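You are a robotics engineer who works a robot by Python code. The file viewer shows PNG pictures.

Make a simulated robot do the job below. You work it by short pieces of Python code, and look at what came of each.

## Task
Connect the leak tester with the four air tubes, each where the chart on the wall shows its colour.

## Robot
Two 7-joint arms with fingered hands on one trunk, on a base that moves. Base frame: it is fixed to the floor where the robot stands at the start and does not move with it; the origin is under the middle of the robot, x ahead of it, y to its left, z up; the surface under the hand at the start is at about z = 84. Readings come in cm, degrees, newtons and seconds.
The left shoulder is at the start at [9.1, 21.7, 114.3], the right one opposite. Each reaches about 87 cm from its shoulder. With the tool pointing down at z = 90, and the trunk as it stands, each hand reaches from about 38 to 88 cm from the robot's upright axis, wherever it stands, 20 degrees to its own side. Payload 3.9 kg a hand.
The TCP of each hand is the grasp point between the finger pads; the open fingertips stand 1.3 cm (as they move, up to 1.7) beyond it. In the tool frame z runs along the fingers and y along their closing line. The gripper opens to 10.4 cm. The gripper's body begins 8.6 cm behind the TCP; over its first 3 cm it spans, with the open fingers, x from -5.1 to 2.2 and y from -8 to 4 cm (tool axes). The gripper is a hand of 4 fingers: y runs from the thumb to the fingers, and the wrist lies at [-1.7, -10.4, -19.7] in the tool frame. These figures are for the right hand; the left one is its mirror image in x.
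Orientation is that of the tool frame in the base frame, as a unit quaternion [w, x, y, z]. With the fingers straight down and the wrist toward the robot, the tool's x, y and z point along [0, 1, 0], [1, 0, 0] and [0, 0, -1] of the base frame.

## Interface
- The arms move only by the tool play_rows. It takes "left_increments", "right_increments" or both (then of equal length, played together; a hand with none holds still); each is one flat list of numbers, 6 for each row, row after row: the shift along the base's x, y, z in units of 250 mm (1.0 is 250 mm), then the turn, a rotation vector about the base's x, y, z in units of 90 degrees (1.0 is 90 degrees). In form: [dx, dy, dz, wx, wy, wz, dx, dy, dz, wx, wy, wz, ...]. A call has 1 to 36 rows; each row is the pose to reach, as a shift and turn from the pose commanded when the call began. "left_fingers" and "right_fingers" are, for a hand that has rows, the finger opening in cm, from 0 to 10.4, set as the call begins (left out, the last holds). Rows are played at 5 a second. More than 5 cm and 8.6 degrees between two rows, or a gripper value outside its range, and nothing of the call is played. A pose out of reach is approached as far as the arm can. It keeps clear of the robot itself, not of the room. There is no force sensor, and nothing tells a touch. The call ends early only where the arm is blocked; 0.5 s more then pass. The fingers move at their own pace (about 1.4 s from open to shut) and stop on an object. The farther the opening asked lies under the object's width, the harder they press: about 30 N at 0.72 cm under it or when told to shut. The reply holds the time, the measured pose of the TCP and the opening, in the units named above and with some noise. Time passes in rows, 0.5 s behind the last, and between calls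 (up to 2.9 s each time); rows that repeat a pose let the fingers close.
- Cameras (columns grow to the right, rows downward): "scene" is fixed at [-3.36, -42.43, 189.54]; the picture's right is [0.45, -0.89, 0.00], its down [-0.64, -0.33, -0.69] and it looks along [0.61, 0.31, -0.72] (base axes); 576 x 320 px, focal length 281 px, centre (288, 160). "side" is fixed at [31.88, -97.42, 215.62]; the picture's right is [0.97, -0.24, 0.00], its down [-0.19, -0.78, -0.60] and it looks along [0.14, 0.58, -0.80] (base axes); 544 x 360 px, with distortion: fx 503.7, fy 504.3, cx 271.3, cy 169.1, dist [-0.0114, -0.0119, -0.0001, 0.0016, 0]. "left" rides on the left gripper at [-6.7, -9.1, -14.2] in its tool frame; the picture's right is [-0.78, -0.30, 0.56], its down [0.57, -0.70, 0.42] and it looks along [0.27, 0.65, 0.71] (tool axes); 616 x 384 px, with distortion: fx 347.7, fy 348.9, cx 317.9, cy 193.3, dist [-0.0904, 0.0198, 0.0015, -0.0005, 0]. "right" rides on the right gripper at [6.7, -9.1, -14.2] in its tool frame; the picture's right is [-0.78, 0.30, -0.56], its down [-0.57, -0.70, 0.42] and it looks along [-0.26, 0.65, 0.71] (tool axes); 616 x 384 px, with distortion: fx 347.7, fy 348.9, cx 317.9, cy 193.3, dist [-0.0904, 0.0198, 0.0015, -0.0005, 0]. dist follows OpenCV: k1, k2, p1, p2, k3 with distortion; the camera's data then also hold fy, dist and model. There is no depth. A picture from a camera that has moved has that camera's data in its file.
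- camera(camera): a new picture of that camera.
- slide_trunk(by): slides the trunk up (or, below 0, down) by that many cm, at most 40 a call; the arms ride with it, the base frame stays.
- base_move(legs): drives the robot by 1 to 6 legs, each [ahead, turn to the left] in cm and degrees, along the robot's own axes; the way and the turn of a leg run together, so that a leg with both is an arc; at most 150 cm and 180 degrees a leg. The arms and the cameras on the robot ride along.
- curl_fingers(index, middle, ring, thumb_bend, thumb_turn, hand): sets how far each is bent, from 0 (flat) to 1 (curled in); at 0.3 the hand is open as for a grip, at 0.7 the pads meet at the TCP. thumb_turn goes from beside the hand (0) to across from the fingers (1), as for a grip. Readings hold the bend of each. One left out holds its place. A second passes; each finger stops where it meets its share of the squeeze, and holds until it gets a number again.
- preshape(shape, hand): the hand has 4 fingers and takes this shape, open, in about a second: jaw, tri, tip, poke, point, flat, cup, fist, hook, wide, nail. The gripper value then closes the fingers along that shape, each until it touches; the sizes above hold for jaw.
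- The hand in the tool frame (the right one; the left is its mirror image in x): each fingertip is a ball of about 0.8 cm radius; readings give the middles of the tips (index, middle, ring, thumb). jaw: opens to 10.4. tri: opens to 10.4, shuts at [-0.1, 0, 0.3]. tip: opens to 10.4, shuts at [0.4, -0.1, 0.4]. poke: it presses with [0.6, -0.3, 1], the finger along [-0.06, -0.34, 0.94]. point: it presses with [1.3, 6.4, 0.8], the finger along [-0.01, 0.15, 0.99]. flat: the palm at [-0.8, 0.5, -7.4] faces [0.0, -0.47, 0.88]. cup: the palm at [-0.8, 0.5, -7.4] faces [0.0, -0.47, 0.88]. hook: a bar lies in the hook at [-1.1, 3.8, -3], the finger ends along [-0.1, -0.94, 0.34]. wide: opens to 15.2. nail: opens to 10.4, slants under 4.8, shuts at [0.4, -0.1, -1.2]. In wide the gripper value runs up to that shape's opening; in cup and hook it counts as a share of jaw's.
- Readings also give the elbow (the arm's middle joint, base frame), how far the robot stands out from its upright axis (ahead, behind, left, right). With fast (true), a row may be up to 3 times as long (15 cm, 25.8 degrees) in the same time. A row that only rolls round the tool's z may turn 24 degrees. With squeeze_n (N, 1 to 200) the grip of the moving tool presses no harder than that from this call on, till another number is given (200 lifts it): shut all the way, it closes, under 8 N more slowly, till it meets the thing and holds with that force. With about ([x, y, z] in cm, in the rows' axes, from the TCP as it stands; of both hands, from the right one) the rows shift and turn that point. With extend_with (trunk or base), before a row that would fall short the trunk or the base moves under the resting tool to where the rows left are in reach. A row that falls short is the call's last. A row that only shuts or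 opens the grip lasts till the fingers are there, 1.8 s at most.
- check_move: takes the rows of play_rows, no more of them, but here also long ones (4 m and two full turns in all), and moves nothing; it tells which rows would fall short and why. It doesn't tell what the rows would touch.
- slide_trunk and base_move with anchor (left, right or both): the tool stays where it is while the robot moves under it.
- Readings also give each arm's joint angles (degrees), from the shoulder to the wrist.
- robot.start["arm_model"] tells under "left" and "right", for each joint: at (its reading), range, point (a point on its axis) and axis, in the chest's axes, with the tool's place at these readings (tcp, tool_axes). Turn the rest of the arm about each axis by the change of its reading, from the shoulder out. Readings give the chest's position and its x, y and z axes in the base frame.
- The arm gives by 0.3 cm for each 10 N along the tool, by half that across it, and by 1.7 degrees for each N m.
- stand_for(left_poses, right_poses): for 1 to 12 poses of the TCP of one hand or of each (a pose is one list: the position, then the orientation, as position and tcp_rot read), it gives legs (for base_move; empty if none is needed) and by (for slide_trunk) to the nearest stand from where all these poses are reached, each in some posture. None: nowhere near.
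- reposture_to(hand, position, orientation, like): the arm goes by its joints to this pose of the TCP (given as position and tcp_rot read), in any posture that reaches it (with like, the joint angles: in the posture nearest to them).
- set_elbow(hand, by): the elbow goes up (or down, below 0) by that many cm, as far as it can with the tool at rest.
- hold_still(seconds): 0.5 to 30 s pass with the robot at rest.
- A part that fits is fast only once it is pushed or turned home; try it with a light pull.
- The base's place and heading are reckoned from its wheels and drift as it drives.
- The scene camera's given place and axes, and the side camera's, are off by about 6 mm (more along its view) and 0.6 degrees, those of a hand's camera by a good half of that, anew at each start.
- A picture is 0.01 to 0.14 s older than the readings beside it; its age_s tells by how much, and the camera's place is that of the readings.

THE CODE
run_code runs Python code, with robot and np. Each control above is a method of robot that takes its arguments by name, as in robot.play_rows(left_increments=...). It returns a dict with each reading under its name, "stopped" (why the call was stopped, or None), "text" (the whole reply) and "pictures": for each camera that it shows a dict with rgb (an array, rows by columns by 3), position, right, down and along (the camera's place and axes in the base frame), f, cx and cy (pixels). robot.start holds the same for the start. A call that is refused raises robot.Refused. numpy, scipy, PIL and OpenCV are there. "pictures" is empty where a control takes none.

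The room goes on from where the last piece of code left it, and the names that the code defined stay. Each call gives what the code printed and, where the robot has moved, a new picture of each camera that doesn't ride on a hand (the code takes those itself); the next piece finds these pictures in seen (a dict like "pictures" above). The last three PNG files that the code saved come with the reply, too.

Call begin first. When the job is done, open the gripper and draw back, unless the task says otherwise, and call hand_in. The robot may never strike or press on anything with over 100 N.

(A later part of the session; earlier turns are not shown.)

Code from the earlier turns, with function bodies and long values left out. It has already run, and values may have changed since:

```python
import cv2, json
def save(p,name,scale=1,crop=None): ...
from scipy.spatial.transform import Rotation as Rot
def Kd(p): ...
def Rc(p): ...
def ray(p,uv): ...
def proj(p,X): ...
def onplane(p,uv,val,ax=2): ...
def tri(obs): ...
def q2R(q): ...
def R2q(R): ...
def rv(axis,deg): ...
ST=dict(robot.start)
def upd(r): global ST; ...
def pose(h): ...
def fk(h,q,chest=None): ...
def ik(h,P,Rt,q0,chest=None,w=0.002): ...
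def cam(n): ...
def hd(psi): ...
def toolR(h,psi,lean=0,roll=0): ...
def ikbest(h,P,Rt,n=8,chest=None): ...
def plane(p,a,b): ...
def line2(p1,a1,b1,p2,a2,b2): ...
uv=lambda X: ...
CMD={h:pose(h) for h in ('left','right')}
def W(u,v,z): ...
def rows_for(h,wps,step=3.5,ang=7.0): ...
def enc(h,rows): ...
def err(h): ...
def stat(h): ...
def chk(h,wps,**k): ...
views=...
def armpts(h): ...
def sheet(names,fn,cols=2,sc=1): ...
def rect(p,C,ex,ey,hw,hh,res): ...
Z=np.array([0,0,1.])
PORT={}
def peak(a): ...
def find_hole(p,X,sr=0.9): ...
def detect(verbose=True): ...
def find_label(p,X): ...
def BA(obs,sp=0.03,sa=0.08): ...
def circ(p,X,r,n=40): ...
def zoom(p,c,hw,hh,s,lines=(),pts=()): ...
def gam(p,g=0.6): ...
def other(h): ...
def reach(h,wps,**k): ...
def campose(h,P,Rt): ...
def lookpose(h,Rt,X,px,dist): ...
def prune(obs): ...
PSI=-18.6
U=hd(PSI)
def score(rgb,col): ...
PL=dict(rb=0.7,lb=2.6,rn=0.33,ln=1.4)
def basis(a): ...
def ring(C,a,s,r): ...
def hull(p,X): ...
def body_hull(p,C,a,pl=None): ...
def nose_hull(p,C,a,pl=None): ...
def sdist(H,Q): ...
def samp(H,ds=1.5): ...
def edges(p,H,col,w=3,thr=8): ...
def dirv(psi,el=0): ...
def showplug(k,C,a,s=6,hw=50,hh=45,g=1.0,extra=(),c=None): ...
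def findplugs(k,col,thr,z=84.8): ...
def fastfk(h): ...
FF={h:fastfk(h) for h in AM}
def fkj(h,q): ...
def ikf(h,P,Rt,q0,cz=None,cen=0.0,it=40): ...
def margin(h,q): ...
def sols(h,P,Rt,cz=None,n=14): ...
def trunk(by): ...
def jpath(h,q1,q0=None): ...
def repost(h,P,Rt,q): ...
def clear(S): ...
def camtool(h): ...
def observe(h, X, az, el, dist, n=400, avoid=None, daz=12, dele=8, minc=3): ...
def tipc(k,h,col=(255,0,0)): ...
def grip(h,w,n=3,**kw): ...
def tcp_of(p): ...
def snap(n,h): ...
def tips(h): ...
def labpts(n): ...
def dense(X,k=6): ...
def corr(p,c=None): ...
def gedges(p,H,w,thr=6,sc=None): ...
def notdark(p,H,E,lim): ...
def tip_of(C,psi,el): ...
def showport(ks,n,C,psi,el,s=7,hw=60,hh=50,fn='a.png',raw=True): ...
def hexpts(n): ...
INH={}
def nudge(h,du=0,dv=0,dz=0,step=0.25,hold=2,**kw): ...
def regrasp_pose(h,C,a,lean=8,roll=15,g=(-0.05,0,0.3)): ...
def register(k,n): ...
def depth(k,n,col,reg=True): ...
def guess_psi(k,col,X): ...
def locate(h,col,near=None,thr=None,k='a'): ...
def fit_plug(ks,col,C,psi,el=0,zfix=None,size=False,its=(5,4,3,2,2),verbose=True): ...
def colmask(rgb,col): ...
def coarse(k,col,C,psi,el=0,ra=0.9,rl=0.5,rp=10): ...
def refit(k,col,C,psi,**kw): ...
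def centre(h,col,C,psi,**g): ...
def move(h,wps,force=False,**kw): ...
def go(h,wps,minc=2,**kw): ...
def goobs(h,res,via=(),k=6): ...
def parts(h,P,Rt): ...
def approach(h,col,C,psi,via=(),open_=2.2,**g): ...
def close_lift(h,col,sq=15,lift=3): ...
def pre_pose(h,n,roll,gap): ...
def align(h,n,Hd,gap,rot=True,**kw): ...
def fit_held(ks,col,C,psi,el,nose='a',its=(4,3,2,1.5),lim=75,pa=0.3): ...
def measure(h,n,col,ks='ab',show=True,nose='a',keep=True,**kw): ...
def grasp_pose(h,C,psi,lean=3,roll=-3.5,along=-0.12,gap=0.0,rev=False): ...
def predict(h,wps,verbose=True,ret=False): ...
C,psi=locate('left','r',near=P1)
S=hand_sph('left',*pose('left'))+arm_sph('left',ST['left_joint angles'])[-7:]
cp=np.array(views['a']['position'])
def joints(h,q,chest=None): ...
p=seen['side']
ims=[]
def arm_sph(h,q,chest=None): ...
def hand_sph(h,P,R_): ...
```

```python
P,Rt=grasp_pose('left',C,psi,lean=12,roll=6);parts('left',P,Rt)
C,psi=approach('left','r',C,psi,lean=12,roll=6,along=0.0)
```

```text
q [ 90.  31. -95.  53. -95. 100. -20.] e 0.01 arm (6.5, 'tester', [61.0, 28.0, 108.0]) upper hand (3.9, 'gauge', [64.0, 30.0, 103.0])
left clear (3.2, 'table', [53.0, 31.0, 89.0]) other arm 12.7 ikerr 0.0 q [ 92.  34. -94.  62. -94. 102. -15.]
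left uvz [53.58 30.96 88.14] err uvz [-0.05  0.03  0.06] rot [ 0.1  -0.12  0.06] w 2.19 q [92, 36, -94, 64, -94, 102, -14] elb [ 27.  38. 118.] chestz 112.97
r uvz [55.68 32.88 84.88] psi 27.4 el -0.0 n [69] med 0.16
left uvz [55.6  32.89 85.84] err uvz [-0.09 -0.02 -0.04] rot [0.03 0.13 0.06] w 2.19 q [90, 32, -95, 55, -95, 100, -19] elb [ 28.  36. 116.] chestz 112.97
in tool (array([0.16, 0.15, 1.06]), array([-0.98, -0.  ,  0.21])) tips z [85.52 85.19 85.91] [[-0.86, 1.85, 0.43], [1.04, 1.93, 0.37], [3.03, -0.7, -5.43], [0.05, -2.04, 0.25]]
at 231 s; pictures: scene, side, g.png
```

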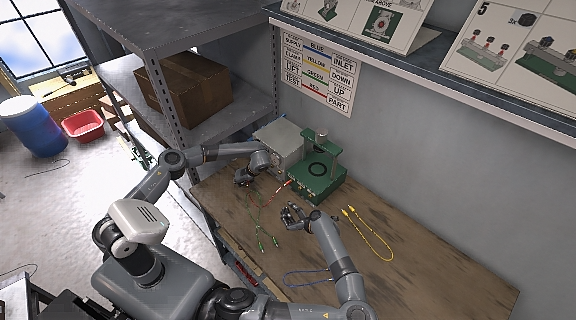

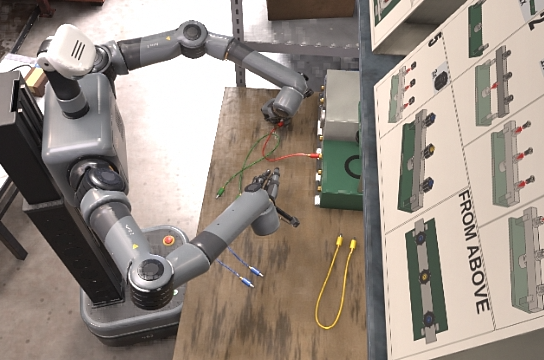

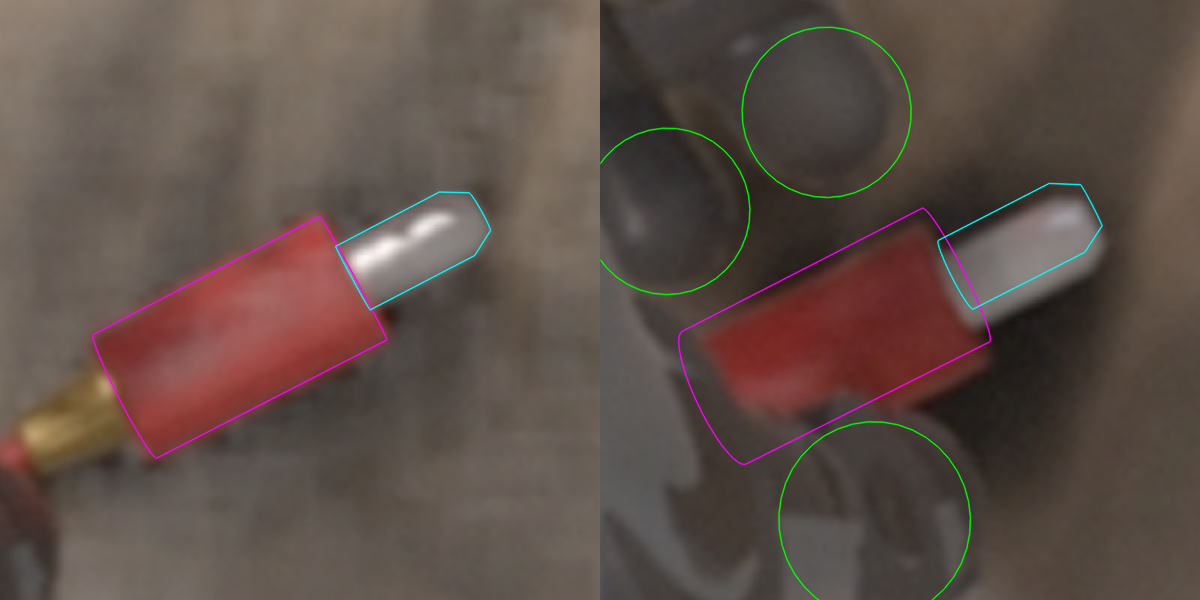

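```python
grip('left',0.6,5,squeeze_n=5);P0,R0=CMD['left']
go('left',[(W(50.5,35,P0[2]),rv(Z,15)@R0)],step=0.6,ang=3);print(ST['left_fingertips'])
grip('left',2.3,3);P1,R1=CMD['left'];move('left',[(P1+Z*3,R1),(P1+Z*3-hd(42)*3,R1)],step=1,hold=2)
C,psi=locate('left','r',near=P1);save(showplug('a',C,hd(psi),4,100,80,0.7),'a.png')
P,Rt=grasp_pose('left',C,psi,lean=1);parts('left',P,Rt)
```

```text
left uvz [55.8  32.88 85.93] err uvz [ 0.1  -0.03  0.05] rot [0.03 0.13 0.06] w 0.63 q [90, 32, -95, 55, -95, 100, -19] elb [ 28.  36. 116.] chestz 112.97
[[-0.69, 0.81, 0.31], [1.15, 0.91, 0.37], [3.05, -0.64, -6.01], [-0.09, -0.94, 0.22]] [0.7, 0.69, 0.99, 0.67, 1.0]
left clear (3.2, 'table', [53.0, 34.0, 89.0]) other arm 15.6 ikerr 0.0 q [ 88.  39. -94.  63. -91. 103.  -4.]
left uvz [50.31 34.98 85.86] err uvz [-0.19 -0.02 -0.02] rot [ 0.24  0.08 -0.25] w 0.56 q [88, 41, -94, 65, -90, 103, -3] elb [ 26.  40. 116.] chestz 112.96
[[-0.74, 1.11, 0.36], [1.04, 1.08, 0.37], [3.0, -0.68, -5.43], [-0.04, -1.09, 0.22]]
left uvz [50.29 34.97 85.88] err uvz [-0.21 -0.03 -0.  ] rot [ 0.24  0.08 -0.25] w 2.38 q [88, 41, -94, 65, -90, 103, -3] elb [ 26.  40. 116.] chestz 112.97
[[-0.94, 2.03, 0.41], [1.07, 2.02, 0.38], [3.0, -0.68, -5.43], [0.11, -2.04, 0.4]] [0.61, 0.61, 0.95, 0.61, 1.0]
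left uvz [48.99 32.45 89.05] err uvz [-0.04  0.06  0.17] rot [ 0.24  0.08 -0.25] w 2.38 q [89, 42, -93, 71, -89, 106, 2] elb [ 26.  40. 118.] chestz 114.14
a r [421.77 296.98] 1108 [53.62 34.23 84.88]
r uvz [53.64 34.22 84.88] psi 45.4 el 0.0 n [72] med 0.17
q [ 85.  14. -97.  15. -89. 114. -30.] e 0.00 arm (1.8, 'gauge', [63.0, 27.0, 104.0]) upper hand (1.8, 'tester', [66.0, 36.0, 100.0])
at 239 s; pictures: scene, side, a.png
```

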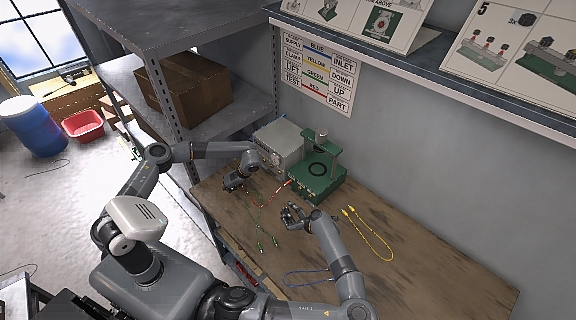

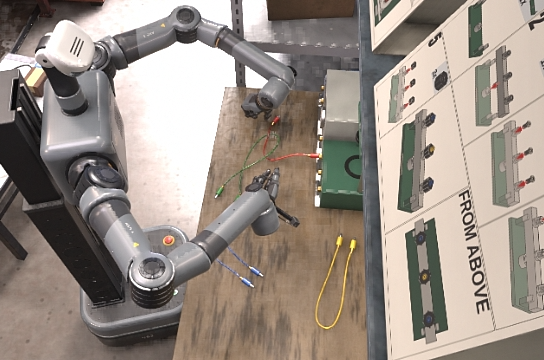

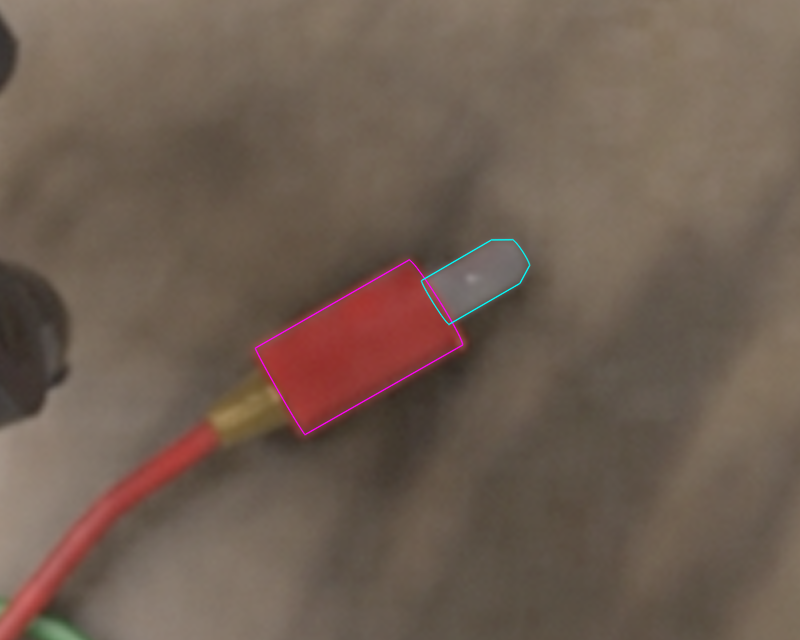

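```python
P,Rt=grasp_pose('left',C,psi,lean=2,roll=-3);parts('left',P,Rt)
C,psi=approach('left','r',C,psi,lean=2,roll=-3,gap=-0.1)
```

```text
q [ 86.  16. -97.  19. -89. 113. -28.] e 0.00 arm (2.1, 'gauge', [63.0, 26.0, 104.0]) upper hand (2.0, 'tester', [66.0, 36.0, 100.0])
left clear (3.2, 'table', [51.0, 32.0, 89.0]) other arm 15.9 ikerr 0.0 q [ 88.  22. -95.  33. -86. 115. -19.]
left uvz [52.18 31.88 87.67] err uvz [-0.21  0.03  0.13] rot [-0.14  0.18  0.05] w 2.31 q [90, 24, -100, 37, -80, 113, -18] elb [ 30.  33. 115.] chestz 114.16
r uvz [53.6  34.3  84.88] psi 44.8 el -0.0 n [73] med 0.27
left uvz [53.44 34.33 85.39] err uvz [-0.16  0.03  0.05] rot [-0.07  0.11  0.22] w 2.31 q [87, 20, -102, 25, -82, 112, -26] elb [ 30.  31. 113.] chestz 114.16
in tool (array([ 0.09, -0.1 ,  0.54]), array([-1.  , -0.01,  0.03])) tips z [85.12 85.05 85.01] [[-0.81, 1.94, 0.43], [1.16, 1.89, 0.44], [3.0, -0.68, -5.43], [0.01, -2.03, 0.31]]
at 244 s; pictures: scene, side, g.png
```

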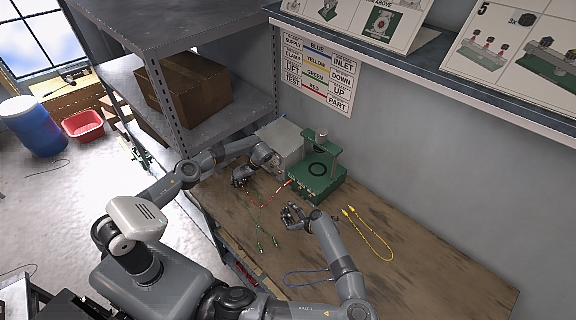

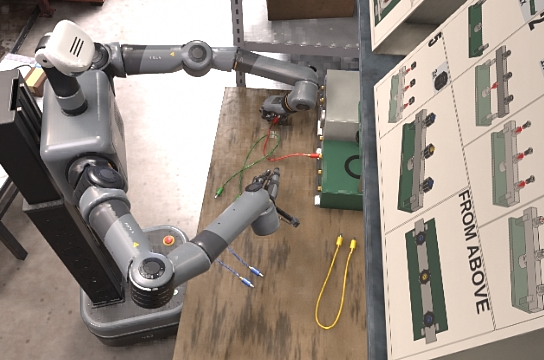

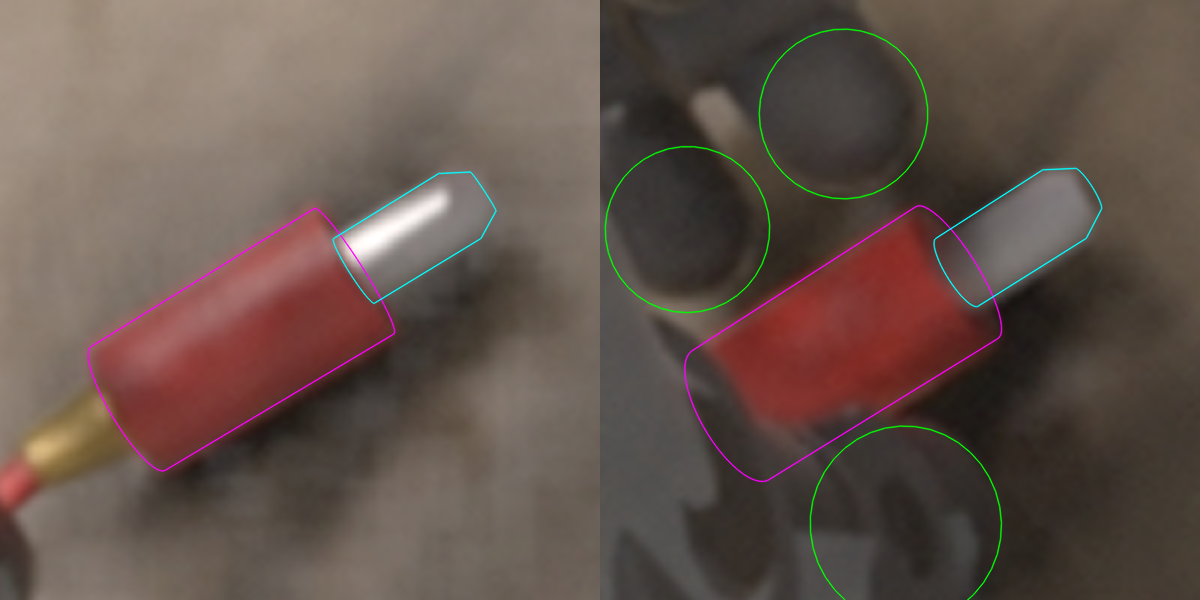

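```python
nudge('left',0,0,-0.05)
close_lift('left','r',sq=10,lift=2.5)
```

```text
left uvz [53.44 34.33 85.39] err uvz [-0.16  0.03  0.1 ] rot [-0.07  0.11  0.22] w 2.32 q [87, 20, -102, 25, -82, 112, -26] elb [ 30.  31. 113.] chestz 114.16
left uvz [53.43 34.34 85.4 ] err uvz [-0.17  0.04  0.11] rot [-0.07  0.11  0.22] w 0.91 q [87, 20, -102, 25, -82, 112, -26] elb [ 30.  31. 113.] chestz 114.16
[[-0.81, 1.09, 0.38], [1.0, 1.11, 0.46], [3.01, -0.49, -6.42], [-0.05, -1.46, 0.19]] [0.68, 0.68, 1.0, 0.65, 1.0]
left uvz [53.57 34.42 85.79] err uvz [-0.03  0.13  0.  ] rot [-0.07  0.11  0.22] w 0.93 q [87, 20, -102, 26, -82, 112, -25] elb [ 30.  32. 114.] chestz 114.16
[[-0.81, 1.09, 0.38], [1.0, 1.11, 0.46], [3.01, -0.49, -6.42], [-0.05, -1.46, 0.19]]
left uvz [53.62 34.35 87.71] err uvz [ 0.01  0.05 -0.08] rot [-0.07  0.11  0.22] w 0.87 q [89, 22, -102, 28, -82, 114, -25] elb [ 30.  32. 115.] chestz 114.16
[[-0.81, 1.09, 0.38], [1.12, 0.99, 0.43], [3.04, -0.4, -6.51], [-0.05, -1.46, 0.19]]
at 250 s; pictures: scene, side, h.png
```

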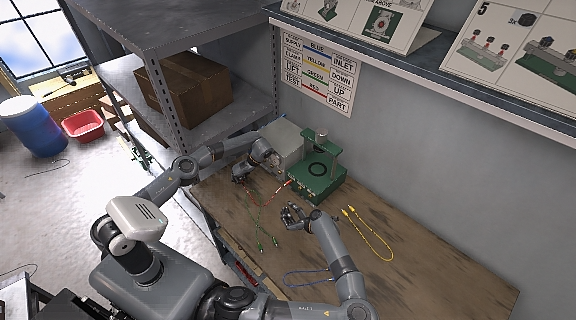

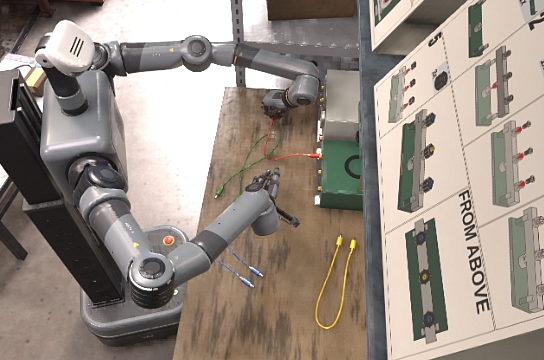

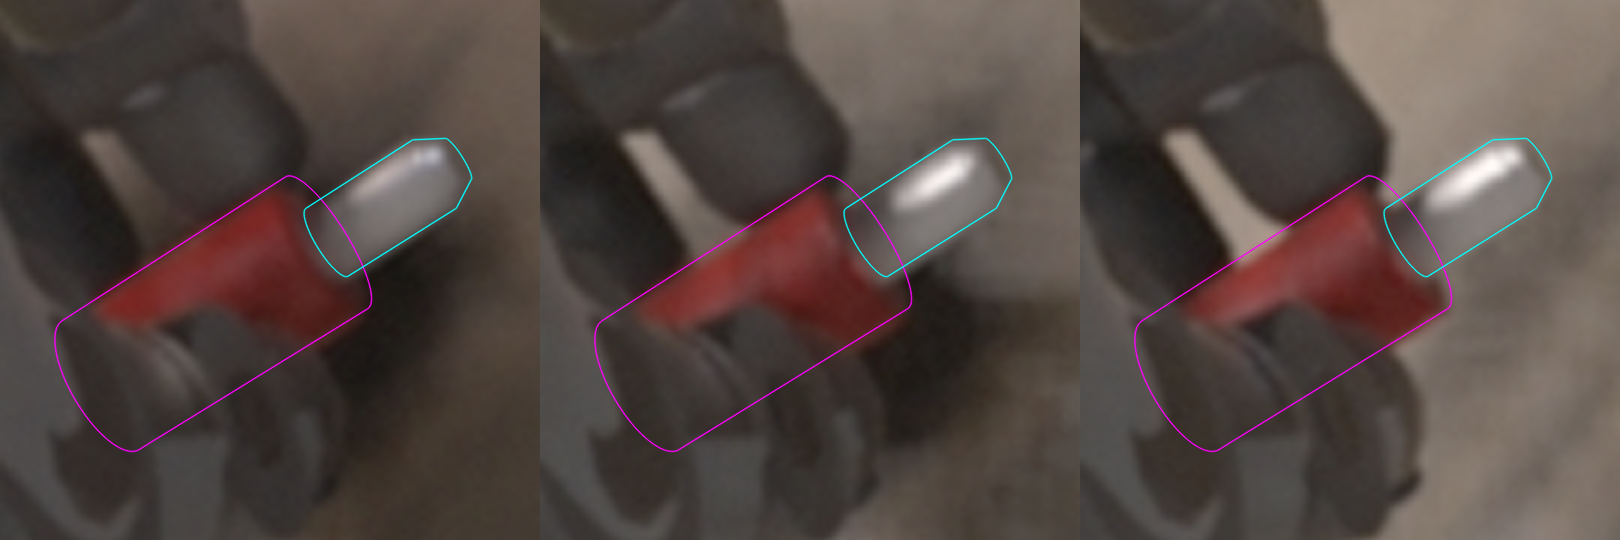

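```python
def pre_pose(h,n,roll,gap,tilt=0):
    c,a=INH[h];R0=toolR(h,PSI,6,roll);d=dirv(PSI,tilt);Rt=Rot.align_vectors([d],[R0@a])[0].as_matrix()@R0
    return PORT[n]-U*gap-d*(PL['lb']/2+PL['ln'])-Rt@c,Rt
Pp,Rp=pre_pose('left','TEST',15,2.7,3);parts('left',Pp+U*3.3,Rp)
go('left',[(W(53,32,90),toolR('left',30,6,8)),(W(58,26,90),toolR('left',-8,8,15)),(Pp,Rp)],step=1.5,ang=5,hold=2,minc=1.5)
go('right',[(CMD['right'][0]+W(1,6.5,0),CMD['right'][1])],hold=2)
Hd=measure('left','TEST','r',nose='ab',its=(5,4,3,2,1.5),pa=0.1)
```

```text
q [ 94.  13. -98.  25. -88.  82. -76.] e 0.00 arm (2.5, 'tester', [64.0, 20.0, 106.0]) upper hand (0.4, 'gauge', [66.0, 29.0, 96.0])
left clear (3.2, 'table', [53.0, 34.0, 89.0]) other arm 13.7 ikerr 0.01 q [ 95.  24. -95.  45. -92.  83. -67.]
left uvz [63.07 24.23 89.55] err uvz [-0.21 -0.18  0.11] rot [-0.01  0.25  0.02] w 0.87 q [93, 26, -93, 48, -95, 84, -66] elb [ 29.  33. 118.] chestz 114.28
right clear (5.7, 'table', [54.0, 4.0, 91.0]) other arm 8.8 ikerr 0.0 q [ 61.  79. -69. 115. 143. -32. 151.]
right uvz [56.22 10.93 95.13] err uvz [-0.06 -0.06 -0.08] rot [ 0.07 -0.13  0.26] w 1.59 q [61, 77, -68, 114, 142, -32, 151] elb [ 37. -37. 115.] chestz 114.28
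reg a TEST graz 4 px [ 1.34 -1.02] off uvz [-0.08 -0.01 -0.  ] n [66] med 0.29
reg b TEST graz 11 px [-1.62 -1.71] off uvz [-0.12  0.06  0.13] n [40, 40] med 0.30
held uvz [62.96 23.92 89.09] yaw 5.1 el -2.2 n [(17, 26), (22, 24)] med 0.32
TIP-PORT [-2.99 -0.03 -0.09] in tool [ 0.13 -0.27  0.51] [-0.99  0.1   0.1 ] tcp(cam)-cmd [-0.15 -0.09  0.09]
at 255 s; pictures: scene, side, a.png
```

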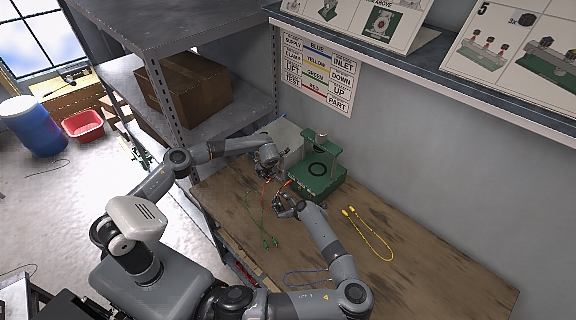

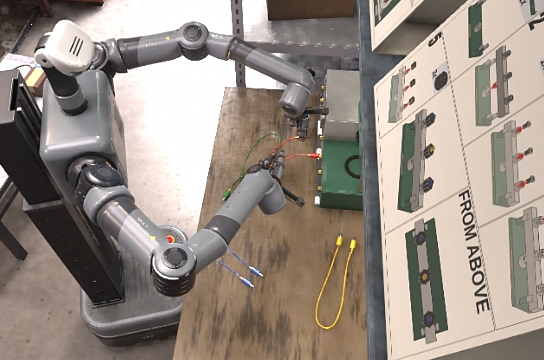

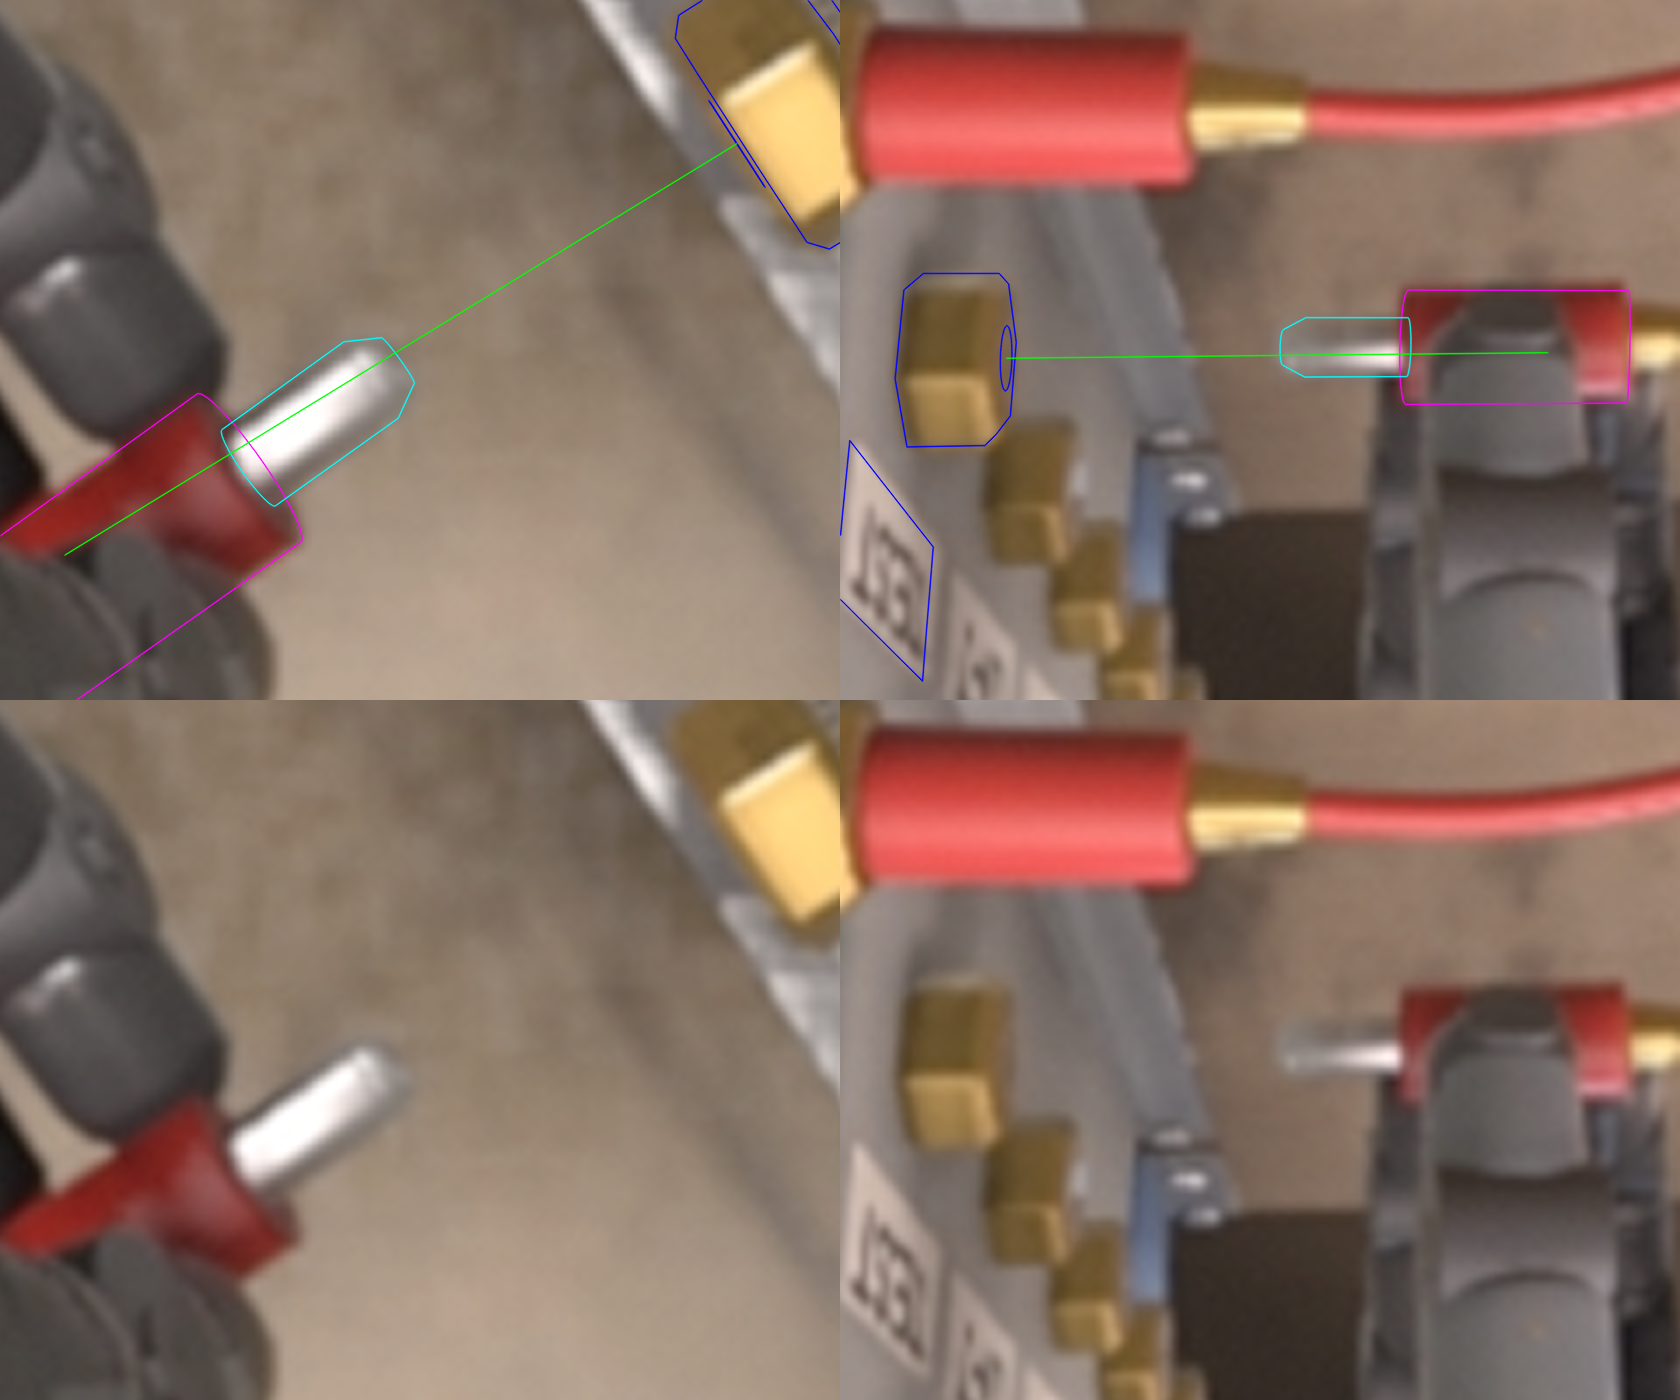

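```python
def align(h,n,Hd,gap,rot=True,tilt=0,**kw):
    T=tip_of(*Hd);e=uv(T-PORT[n])
    if abs(e[1])>1 or abs(e[2])>1 or not -3.8<e[0]<1.6 or abs(Hd[1]-PSI)>10 or abs(Hd[2])>11: raise RuntimeError('implausible plug pose')
    D=Rot.align_vectors([dirv(PSI,tilt)],[dirv(*Hd[1:])])[0].as_matrix() if rot else np.eye(3)
    P0,R0=CMD[h];Pt=measure.P;newP=PORT[n]-U*gap+D@(Pt-T)
    return move(h,[(P0+newP-Pt,D@R0)],step=0.5,ang=2,hold=3,**kw)
align('left','TEST',Hd,1.6,tilt=2)
Hd=measure('left','TEST','r',nose='a')
```

```text
left uvz [64.54 24.67 89.33] err uvz [-0.11 -0.   -0.01] rot [ 0.28 -0.05  0.14] w 0.86 q [93, 28, -93, 50, -97, 78, -67] elb [ 29.  34. 118.] chestz 114.28
reg a TEST graz 4 px [ 3.95 -2.68] off uvz [-0.25  0.01 -0.  ] n [72] med 0.49
reg b TEST graz 11 px [-1.41 -1.73] off uvz [-0.1   0.06  0.13] n [46, 40] med 0.29
held uvz [64.42 24.26 88.89] yaw 0.2 el 2.6 n [(20, 37), (23, 0)] med 0.32
TIP-PORT [-1.52  0.09 -0.07] in tool [ 0.12 -0.27  0.55] [-0.99  0.1   0.09] tcp(cam)-cmd [ 0.09 -0.02  0.03]
at 256 s; pictures: scene, side, a.png
```

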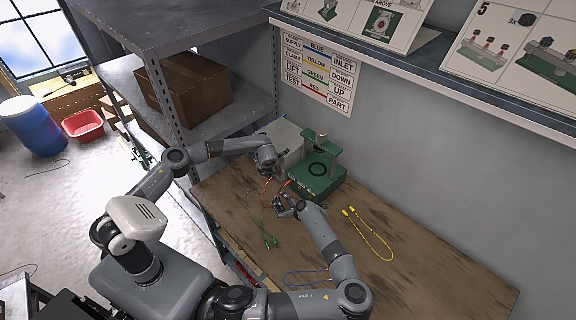

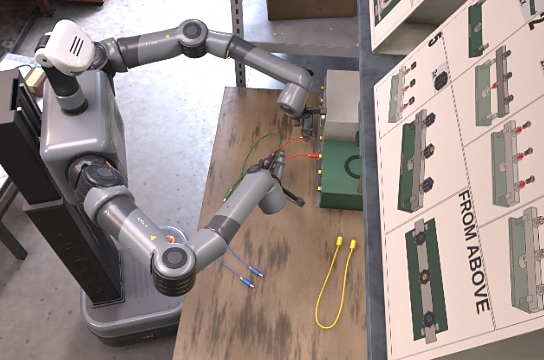

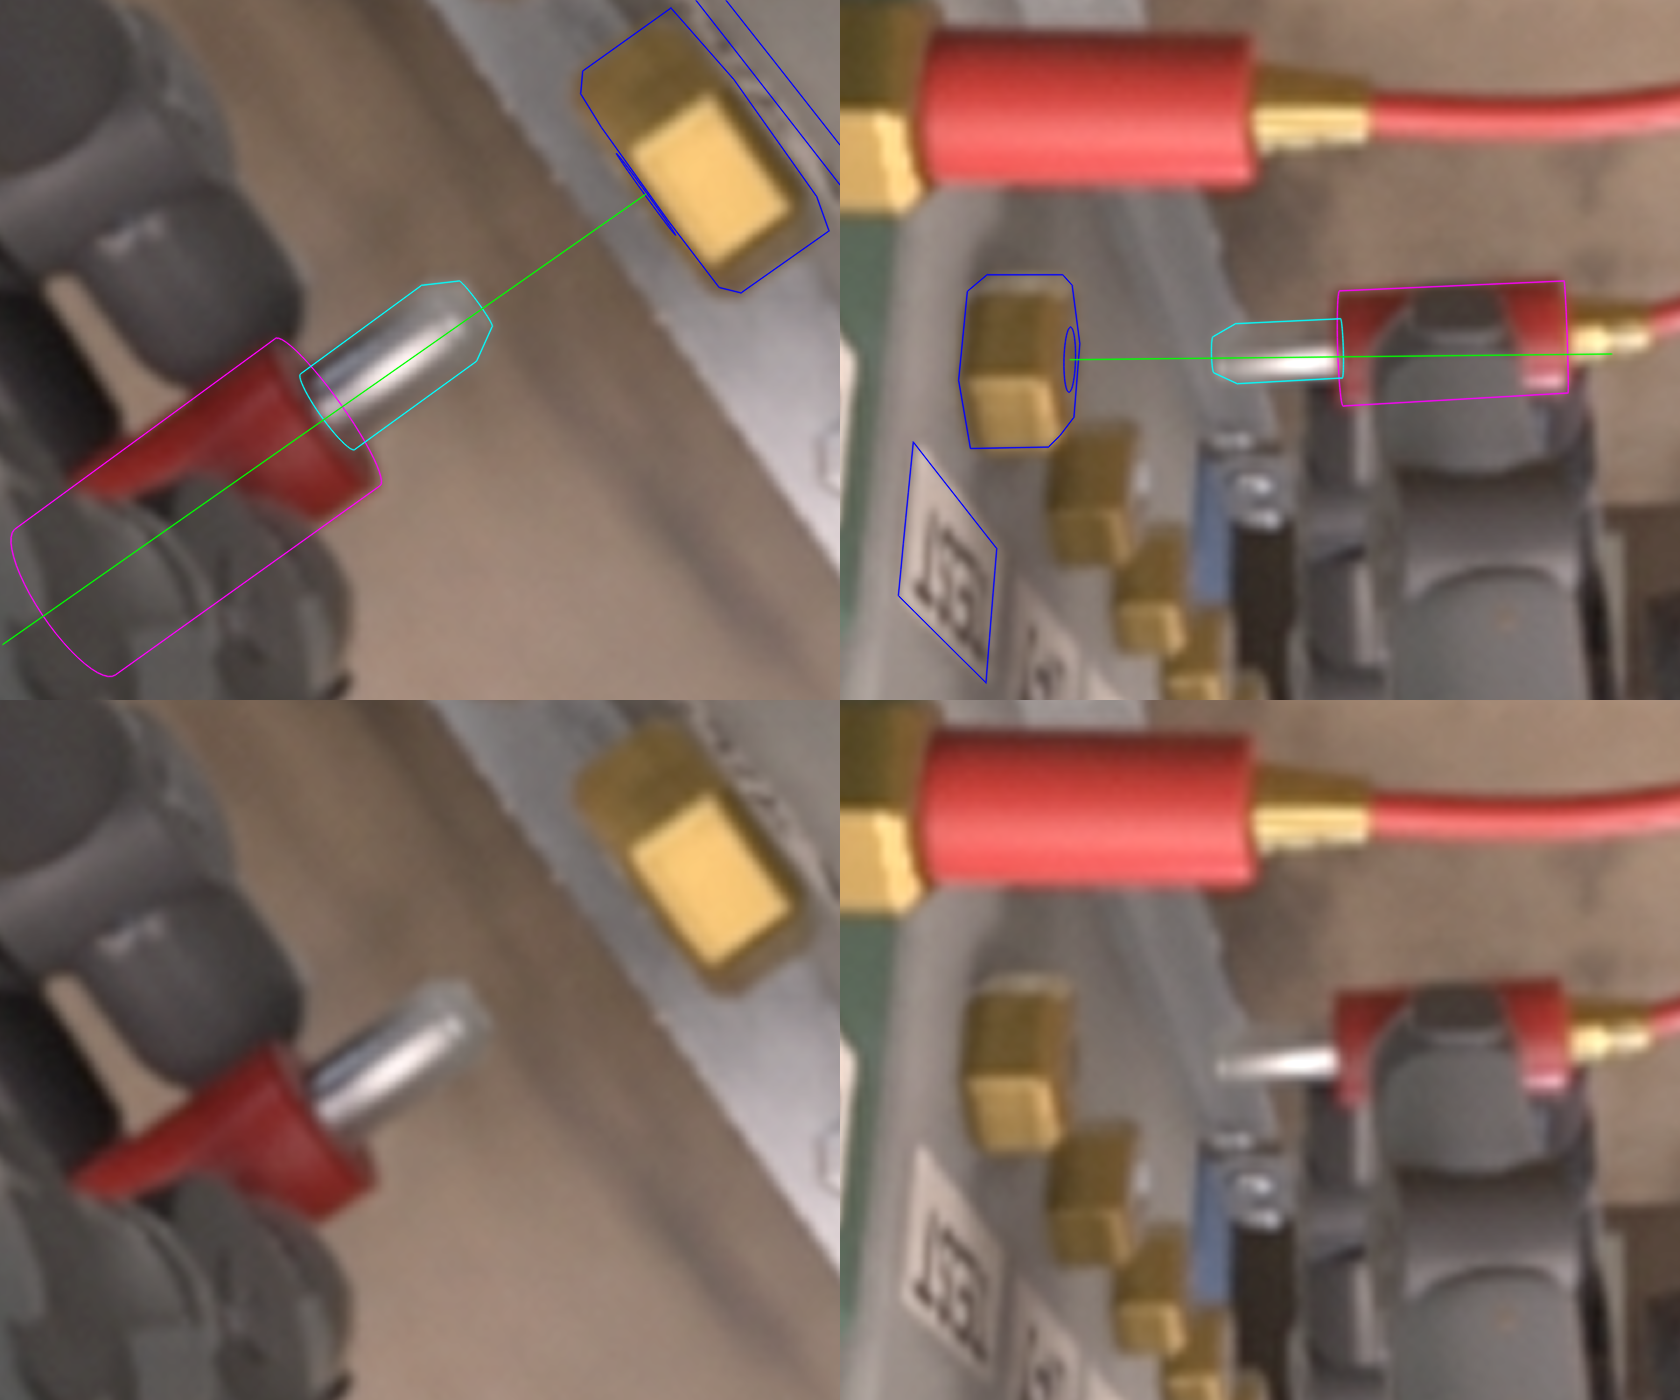

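```python
nudge('left',1.05,-0.08,0.11,step=0.3,hold=3)
Hd=measure('left','TEST','r',nose='a')
```

```text
left uvz [65.58 24.63 89.62] err uvz [-0.13  0.05  0.17] rot [ 0.28 -0.05  0.14] w 0.75 q [93, 26, -93, 46, -97, 78, -69] elb [ 29.  33. 118.] chestz 114.28
reg a TEST graz 1 px [ 0.94 -0.85] off uvz [-0.07 -0.01  0.  ] n [59] med 0.33
reg b TEST graz 11 px [-1.61 -1.8 ] off uvz [-0.12  0.06  0.13] n [44, 35] med 0.28
held uvz [65.47 24.19 88.99] yaw -1.4 el 2.4 n [(19, 36), (25, 0)] med 0.29
TIP-PORT [-0.47 -0.06  0.03] in tool [ 0.19 -0.26  0.57] [-0.99  0.08  0.1 ] tcp(cam)-cmd [-0.04 -0.01  0.05]
at 258 s; pictures: scene, side, a.png
```

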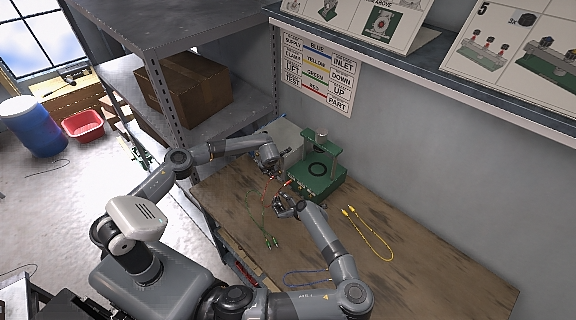

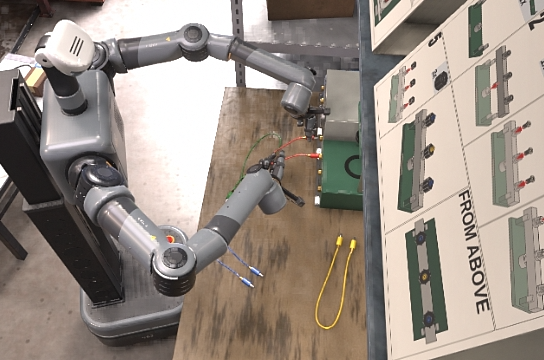

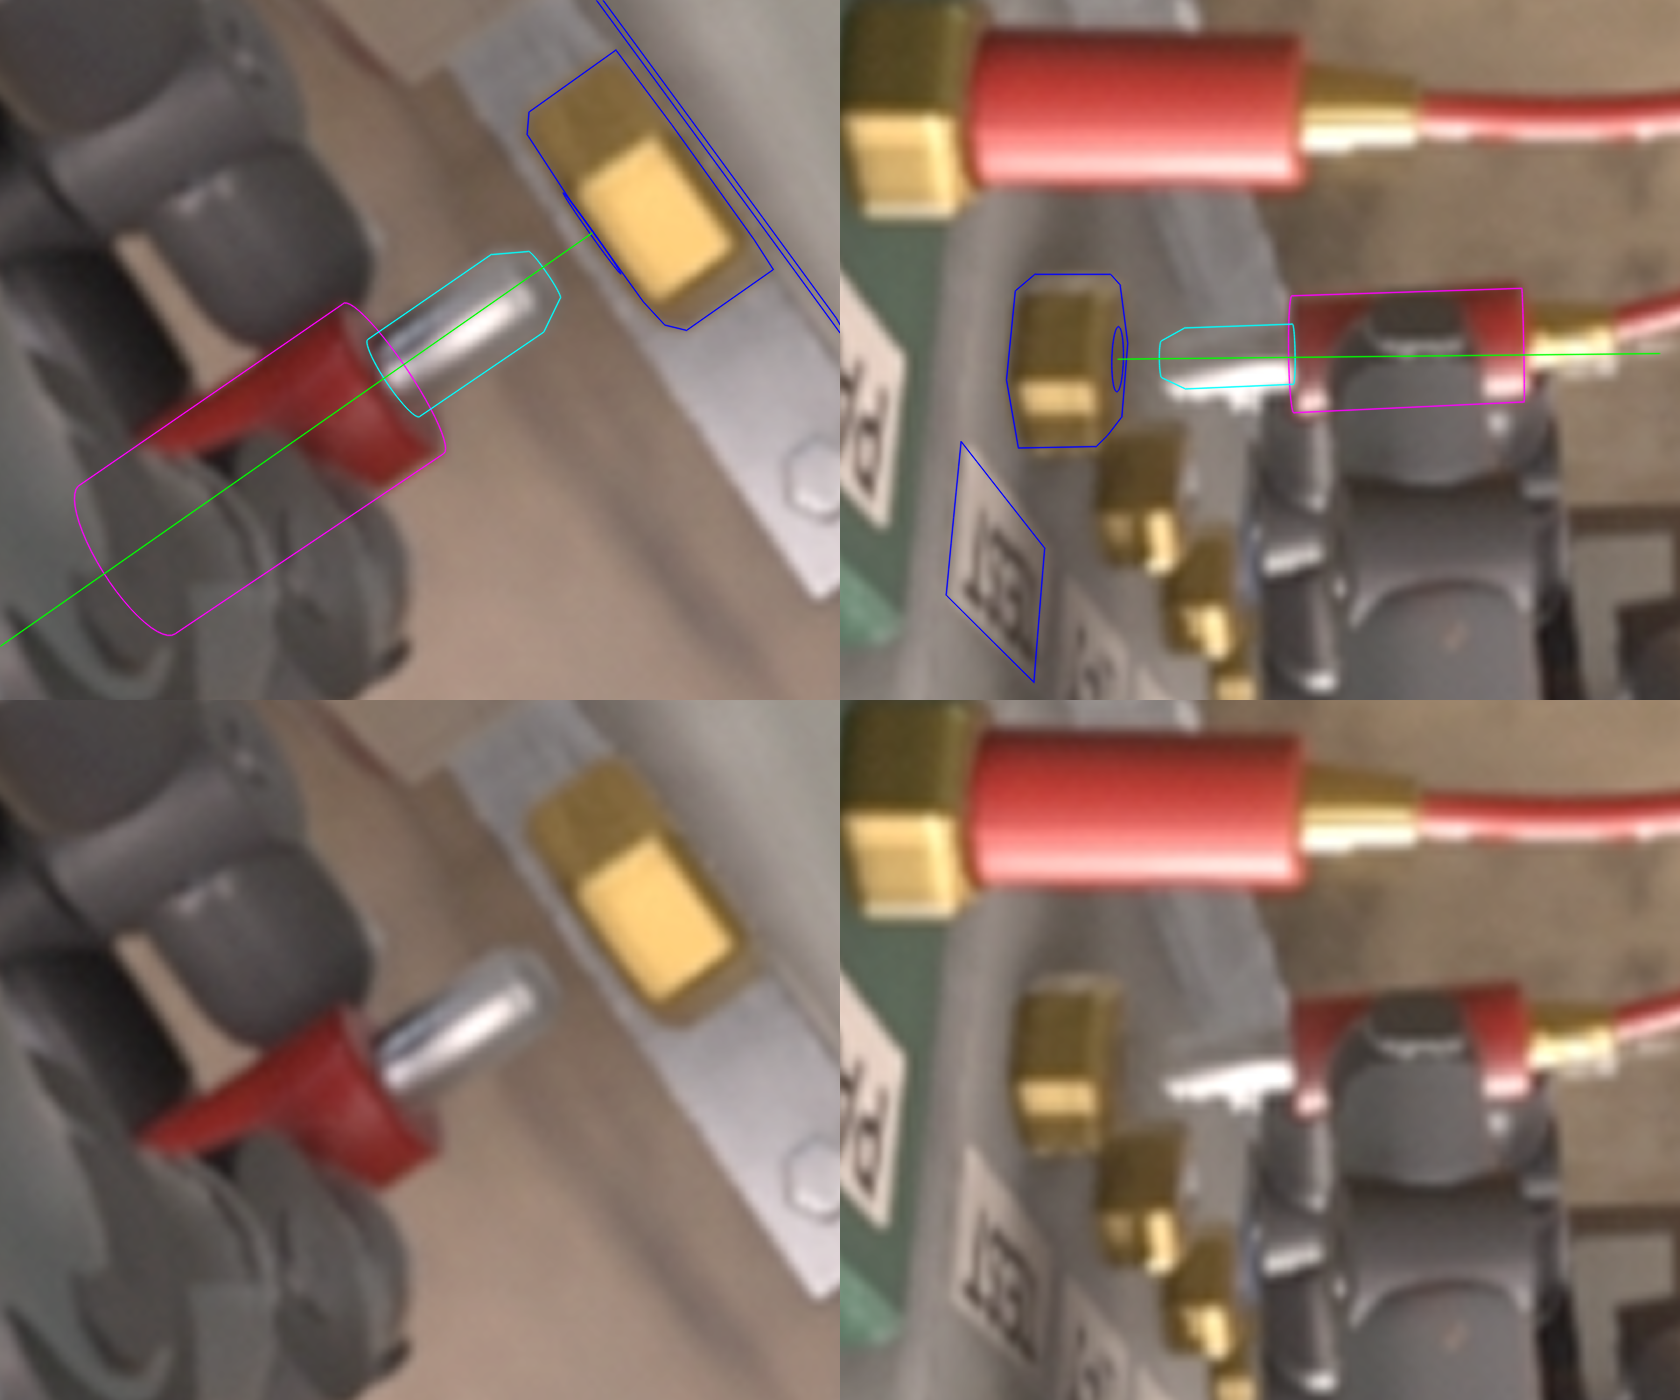

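```python
def hold_img(h,col,k='a'):
    snap(k,h);Pt,R_=views[k]['tcp'];return showplug(k,Pt+R_@INH[h][0],R_@INH[h][1],5,45,45,0.8)
def ease(h,n,col,steps,dv=0,dz=0):
    out=[]
    for i,du in enumerate(steps):
        nudge(h,du,dv*(i==0),dz*(i==0),step=0.15);a=hold_img(h,col);snap('b',other(h));d=depth('b',n,col);print(ST[h+'_fingertips'])
        p=corr(views['b']);out.append(np.vstack([a,zoom(gam(p,0.8),proj(p,PORT[n]-U*1.3),37,37,6)[:,:].copy()[:, :450] if False else cv2.resize(zoom(gam(p,0.8),proj(p,PORT[n]-U*1.3),38,38,6),(450,450))]))
    save(np.hstack(out),'a.png');return d
ease('left','TEST','r',[0.55,0.25],dv=0.04)
```

```text
left uvz [66.12 24.52 89.59] err uvz [-0.14 -0.1   0.14] rot [ 0.28 -0.05  0.14] w 0.82 q [93, 24, -92, 43, -97, 78, -70] elb [ 30.  32. 118.] chestz 114.28
reg b TEST graz 11 px [-1.6  -1.64] off uvz [-0.12  0.06  0.12] n [43, 36] med 0.29
DEPTH TEST b 0.10 score 19
[[-0.82, 0.98, 0.26], [1.12, 0.99, 0.43], [3.04, -0.4, -6.51], [0.01, -1.41, 0.32]]
left uvz [66.33 24.69 89.4 ] err uvz [-0.18  0.06 -0.05] rot [ 0.28 -0.05  0.14] w 0.83 q [93, 24, -92, 42, -97, 78, -71] elb [ 30.  32. 118.] chestz 114.28
reg b TEST graz 11 px [-1.59 -1.93] off uvz [-0.12  0.07  0.14] n [39, 40] med 0.26
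DEPTH TEST b 0.18 score 25
[[-0.82, 0.98, 0.26], [1.12, 0.99, 0.43], [3.04, -0.4, -6.51], [0.01, -1.41, 0.32]]
at 260 s; pictures: scene, side, a.png
```

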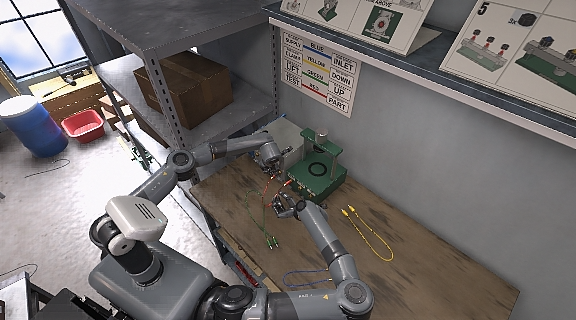

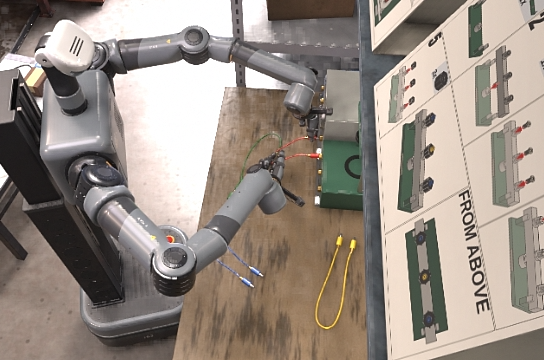

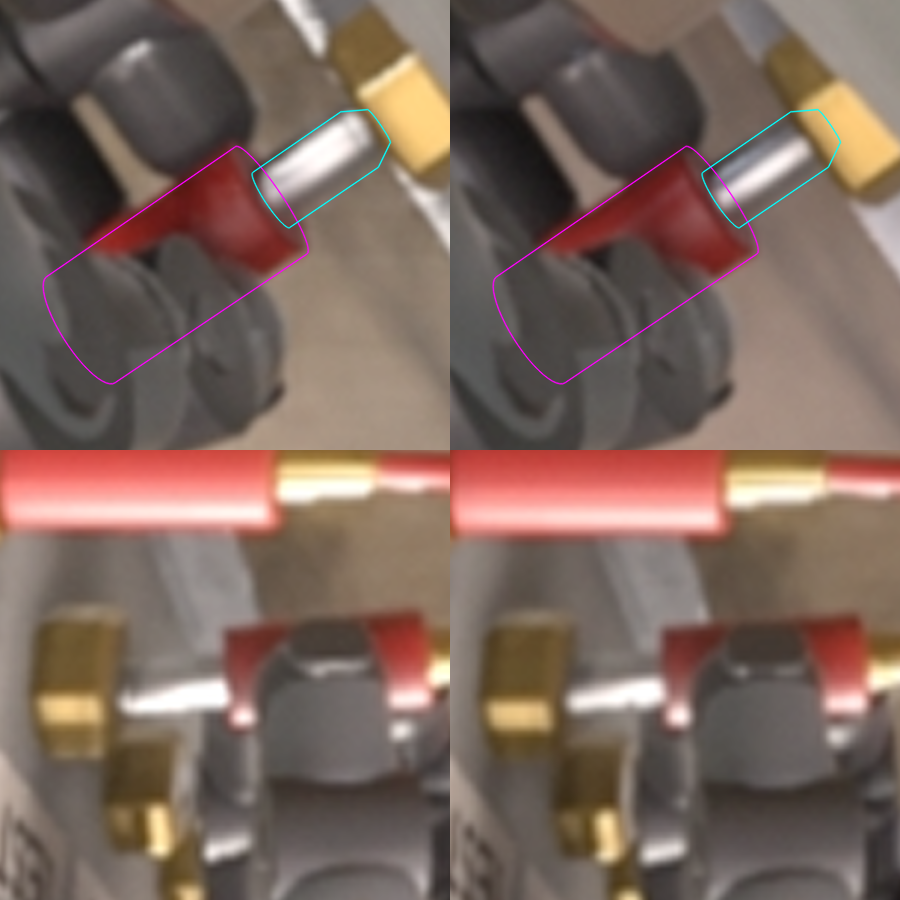

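```python
ease('left','TEST','r',[0.2,0.2])
```

```text
left uvz [66.5  24.7  89.37] err uvz [-0.2   0.08 -0.08] rot [0.27 0.06 0.12] w 0.89 q [93, 23, -92, 41, -97, 78, -72] elb [ 30.  32. 117.] chestz 114.28
reg b TEST graz 12 px [0.72 0.04] off uvz [ 0.05 -0.01 -0.  ] n [36, 43] med 0.37
DEPTH TEST b 0.38 score 25
[[-0.82, 0.98, 0.26], [1.12, 0.99, 0.43], [3.04, -0.4, -6.51], [0.01, -1.41, 0.32]]
left uvz [66.64 24.59 89.45] err uvz [-0.27 -0.04 -0.  ] rot [0.27 0.06 0.12] w 0.89 q [93, 23, -92, 40, -97, 78, -72] elb [ 30.  32. 118.] chestz 114.28
reg b TEST graz 12 px [ 0.66 -0.65] off uvz [0.05 0.01 0.05] n [43, 41] med 0.35
DEPTH TEST b 0.46 score 34
[[-0.82, 0.98, 0.26], [1.12, 0.99, 0.43], [3.04, -0.4, -6.51], [0.01, -1.41, 0.32]]
at 262 s; pictures: scene, side, a.png
```

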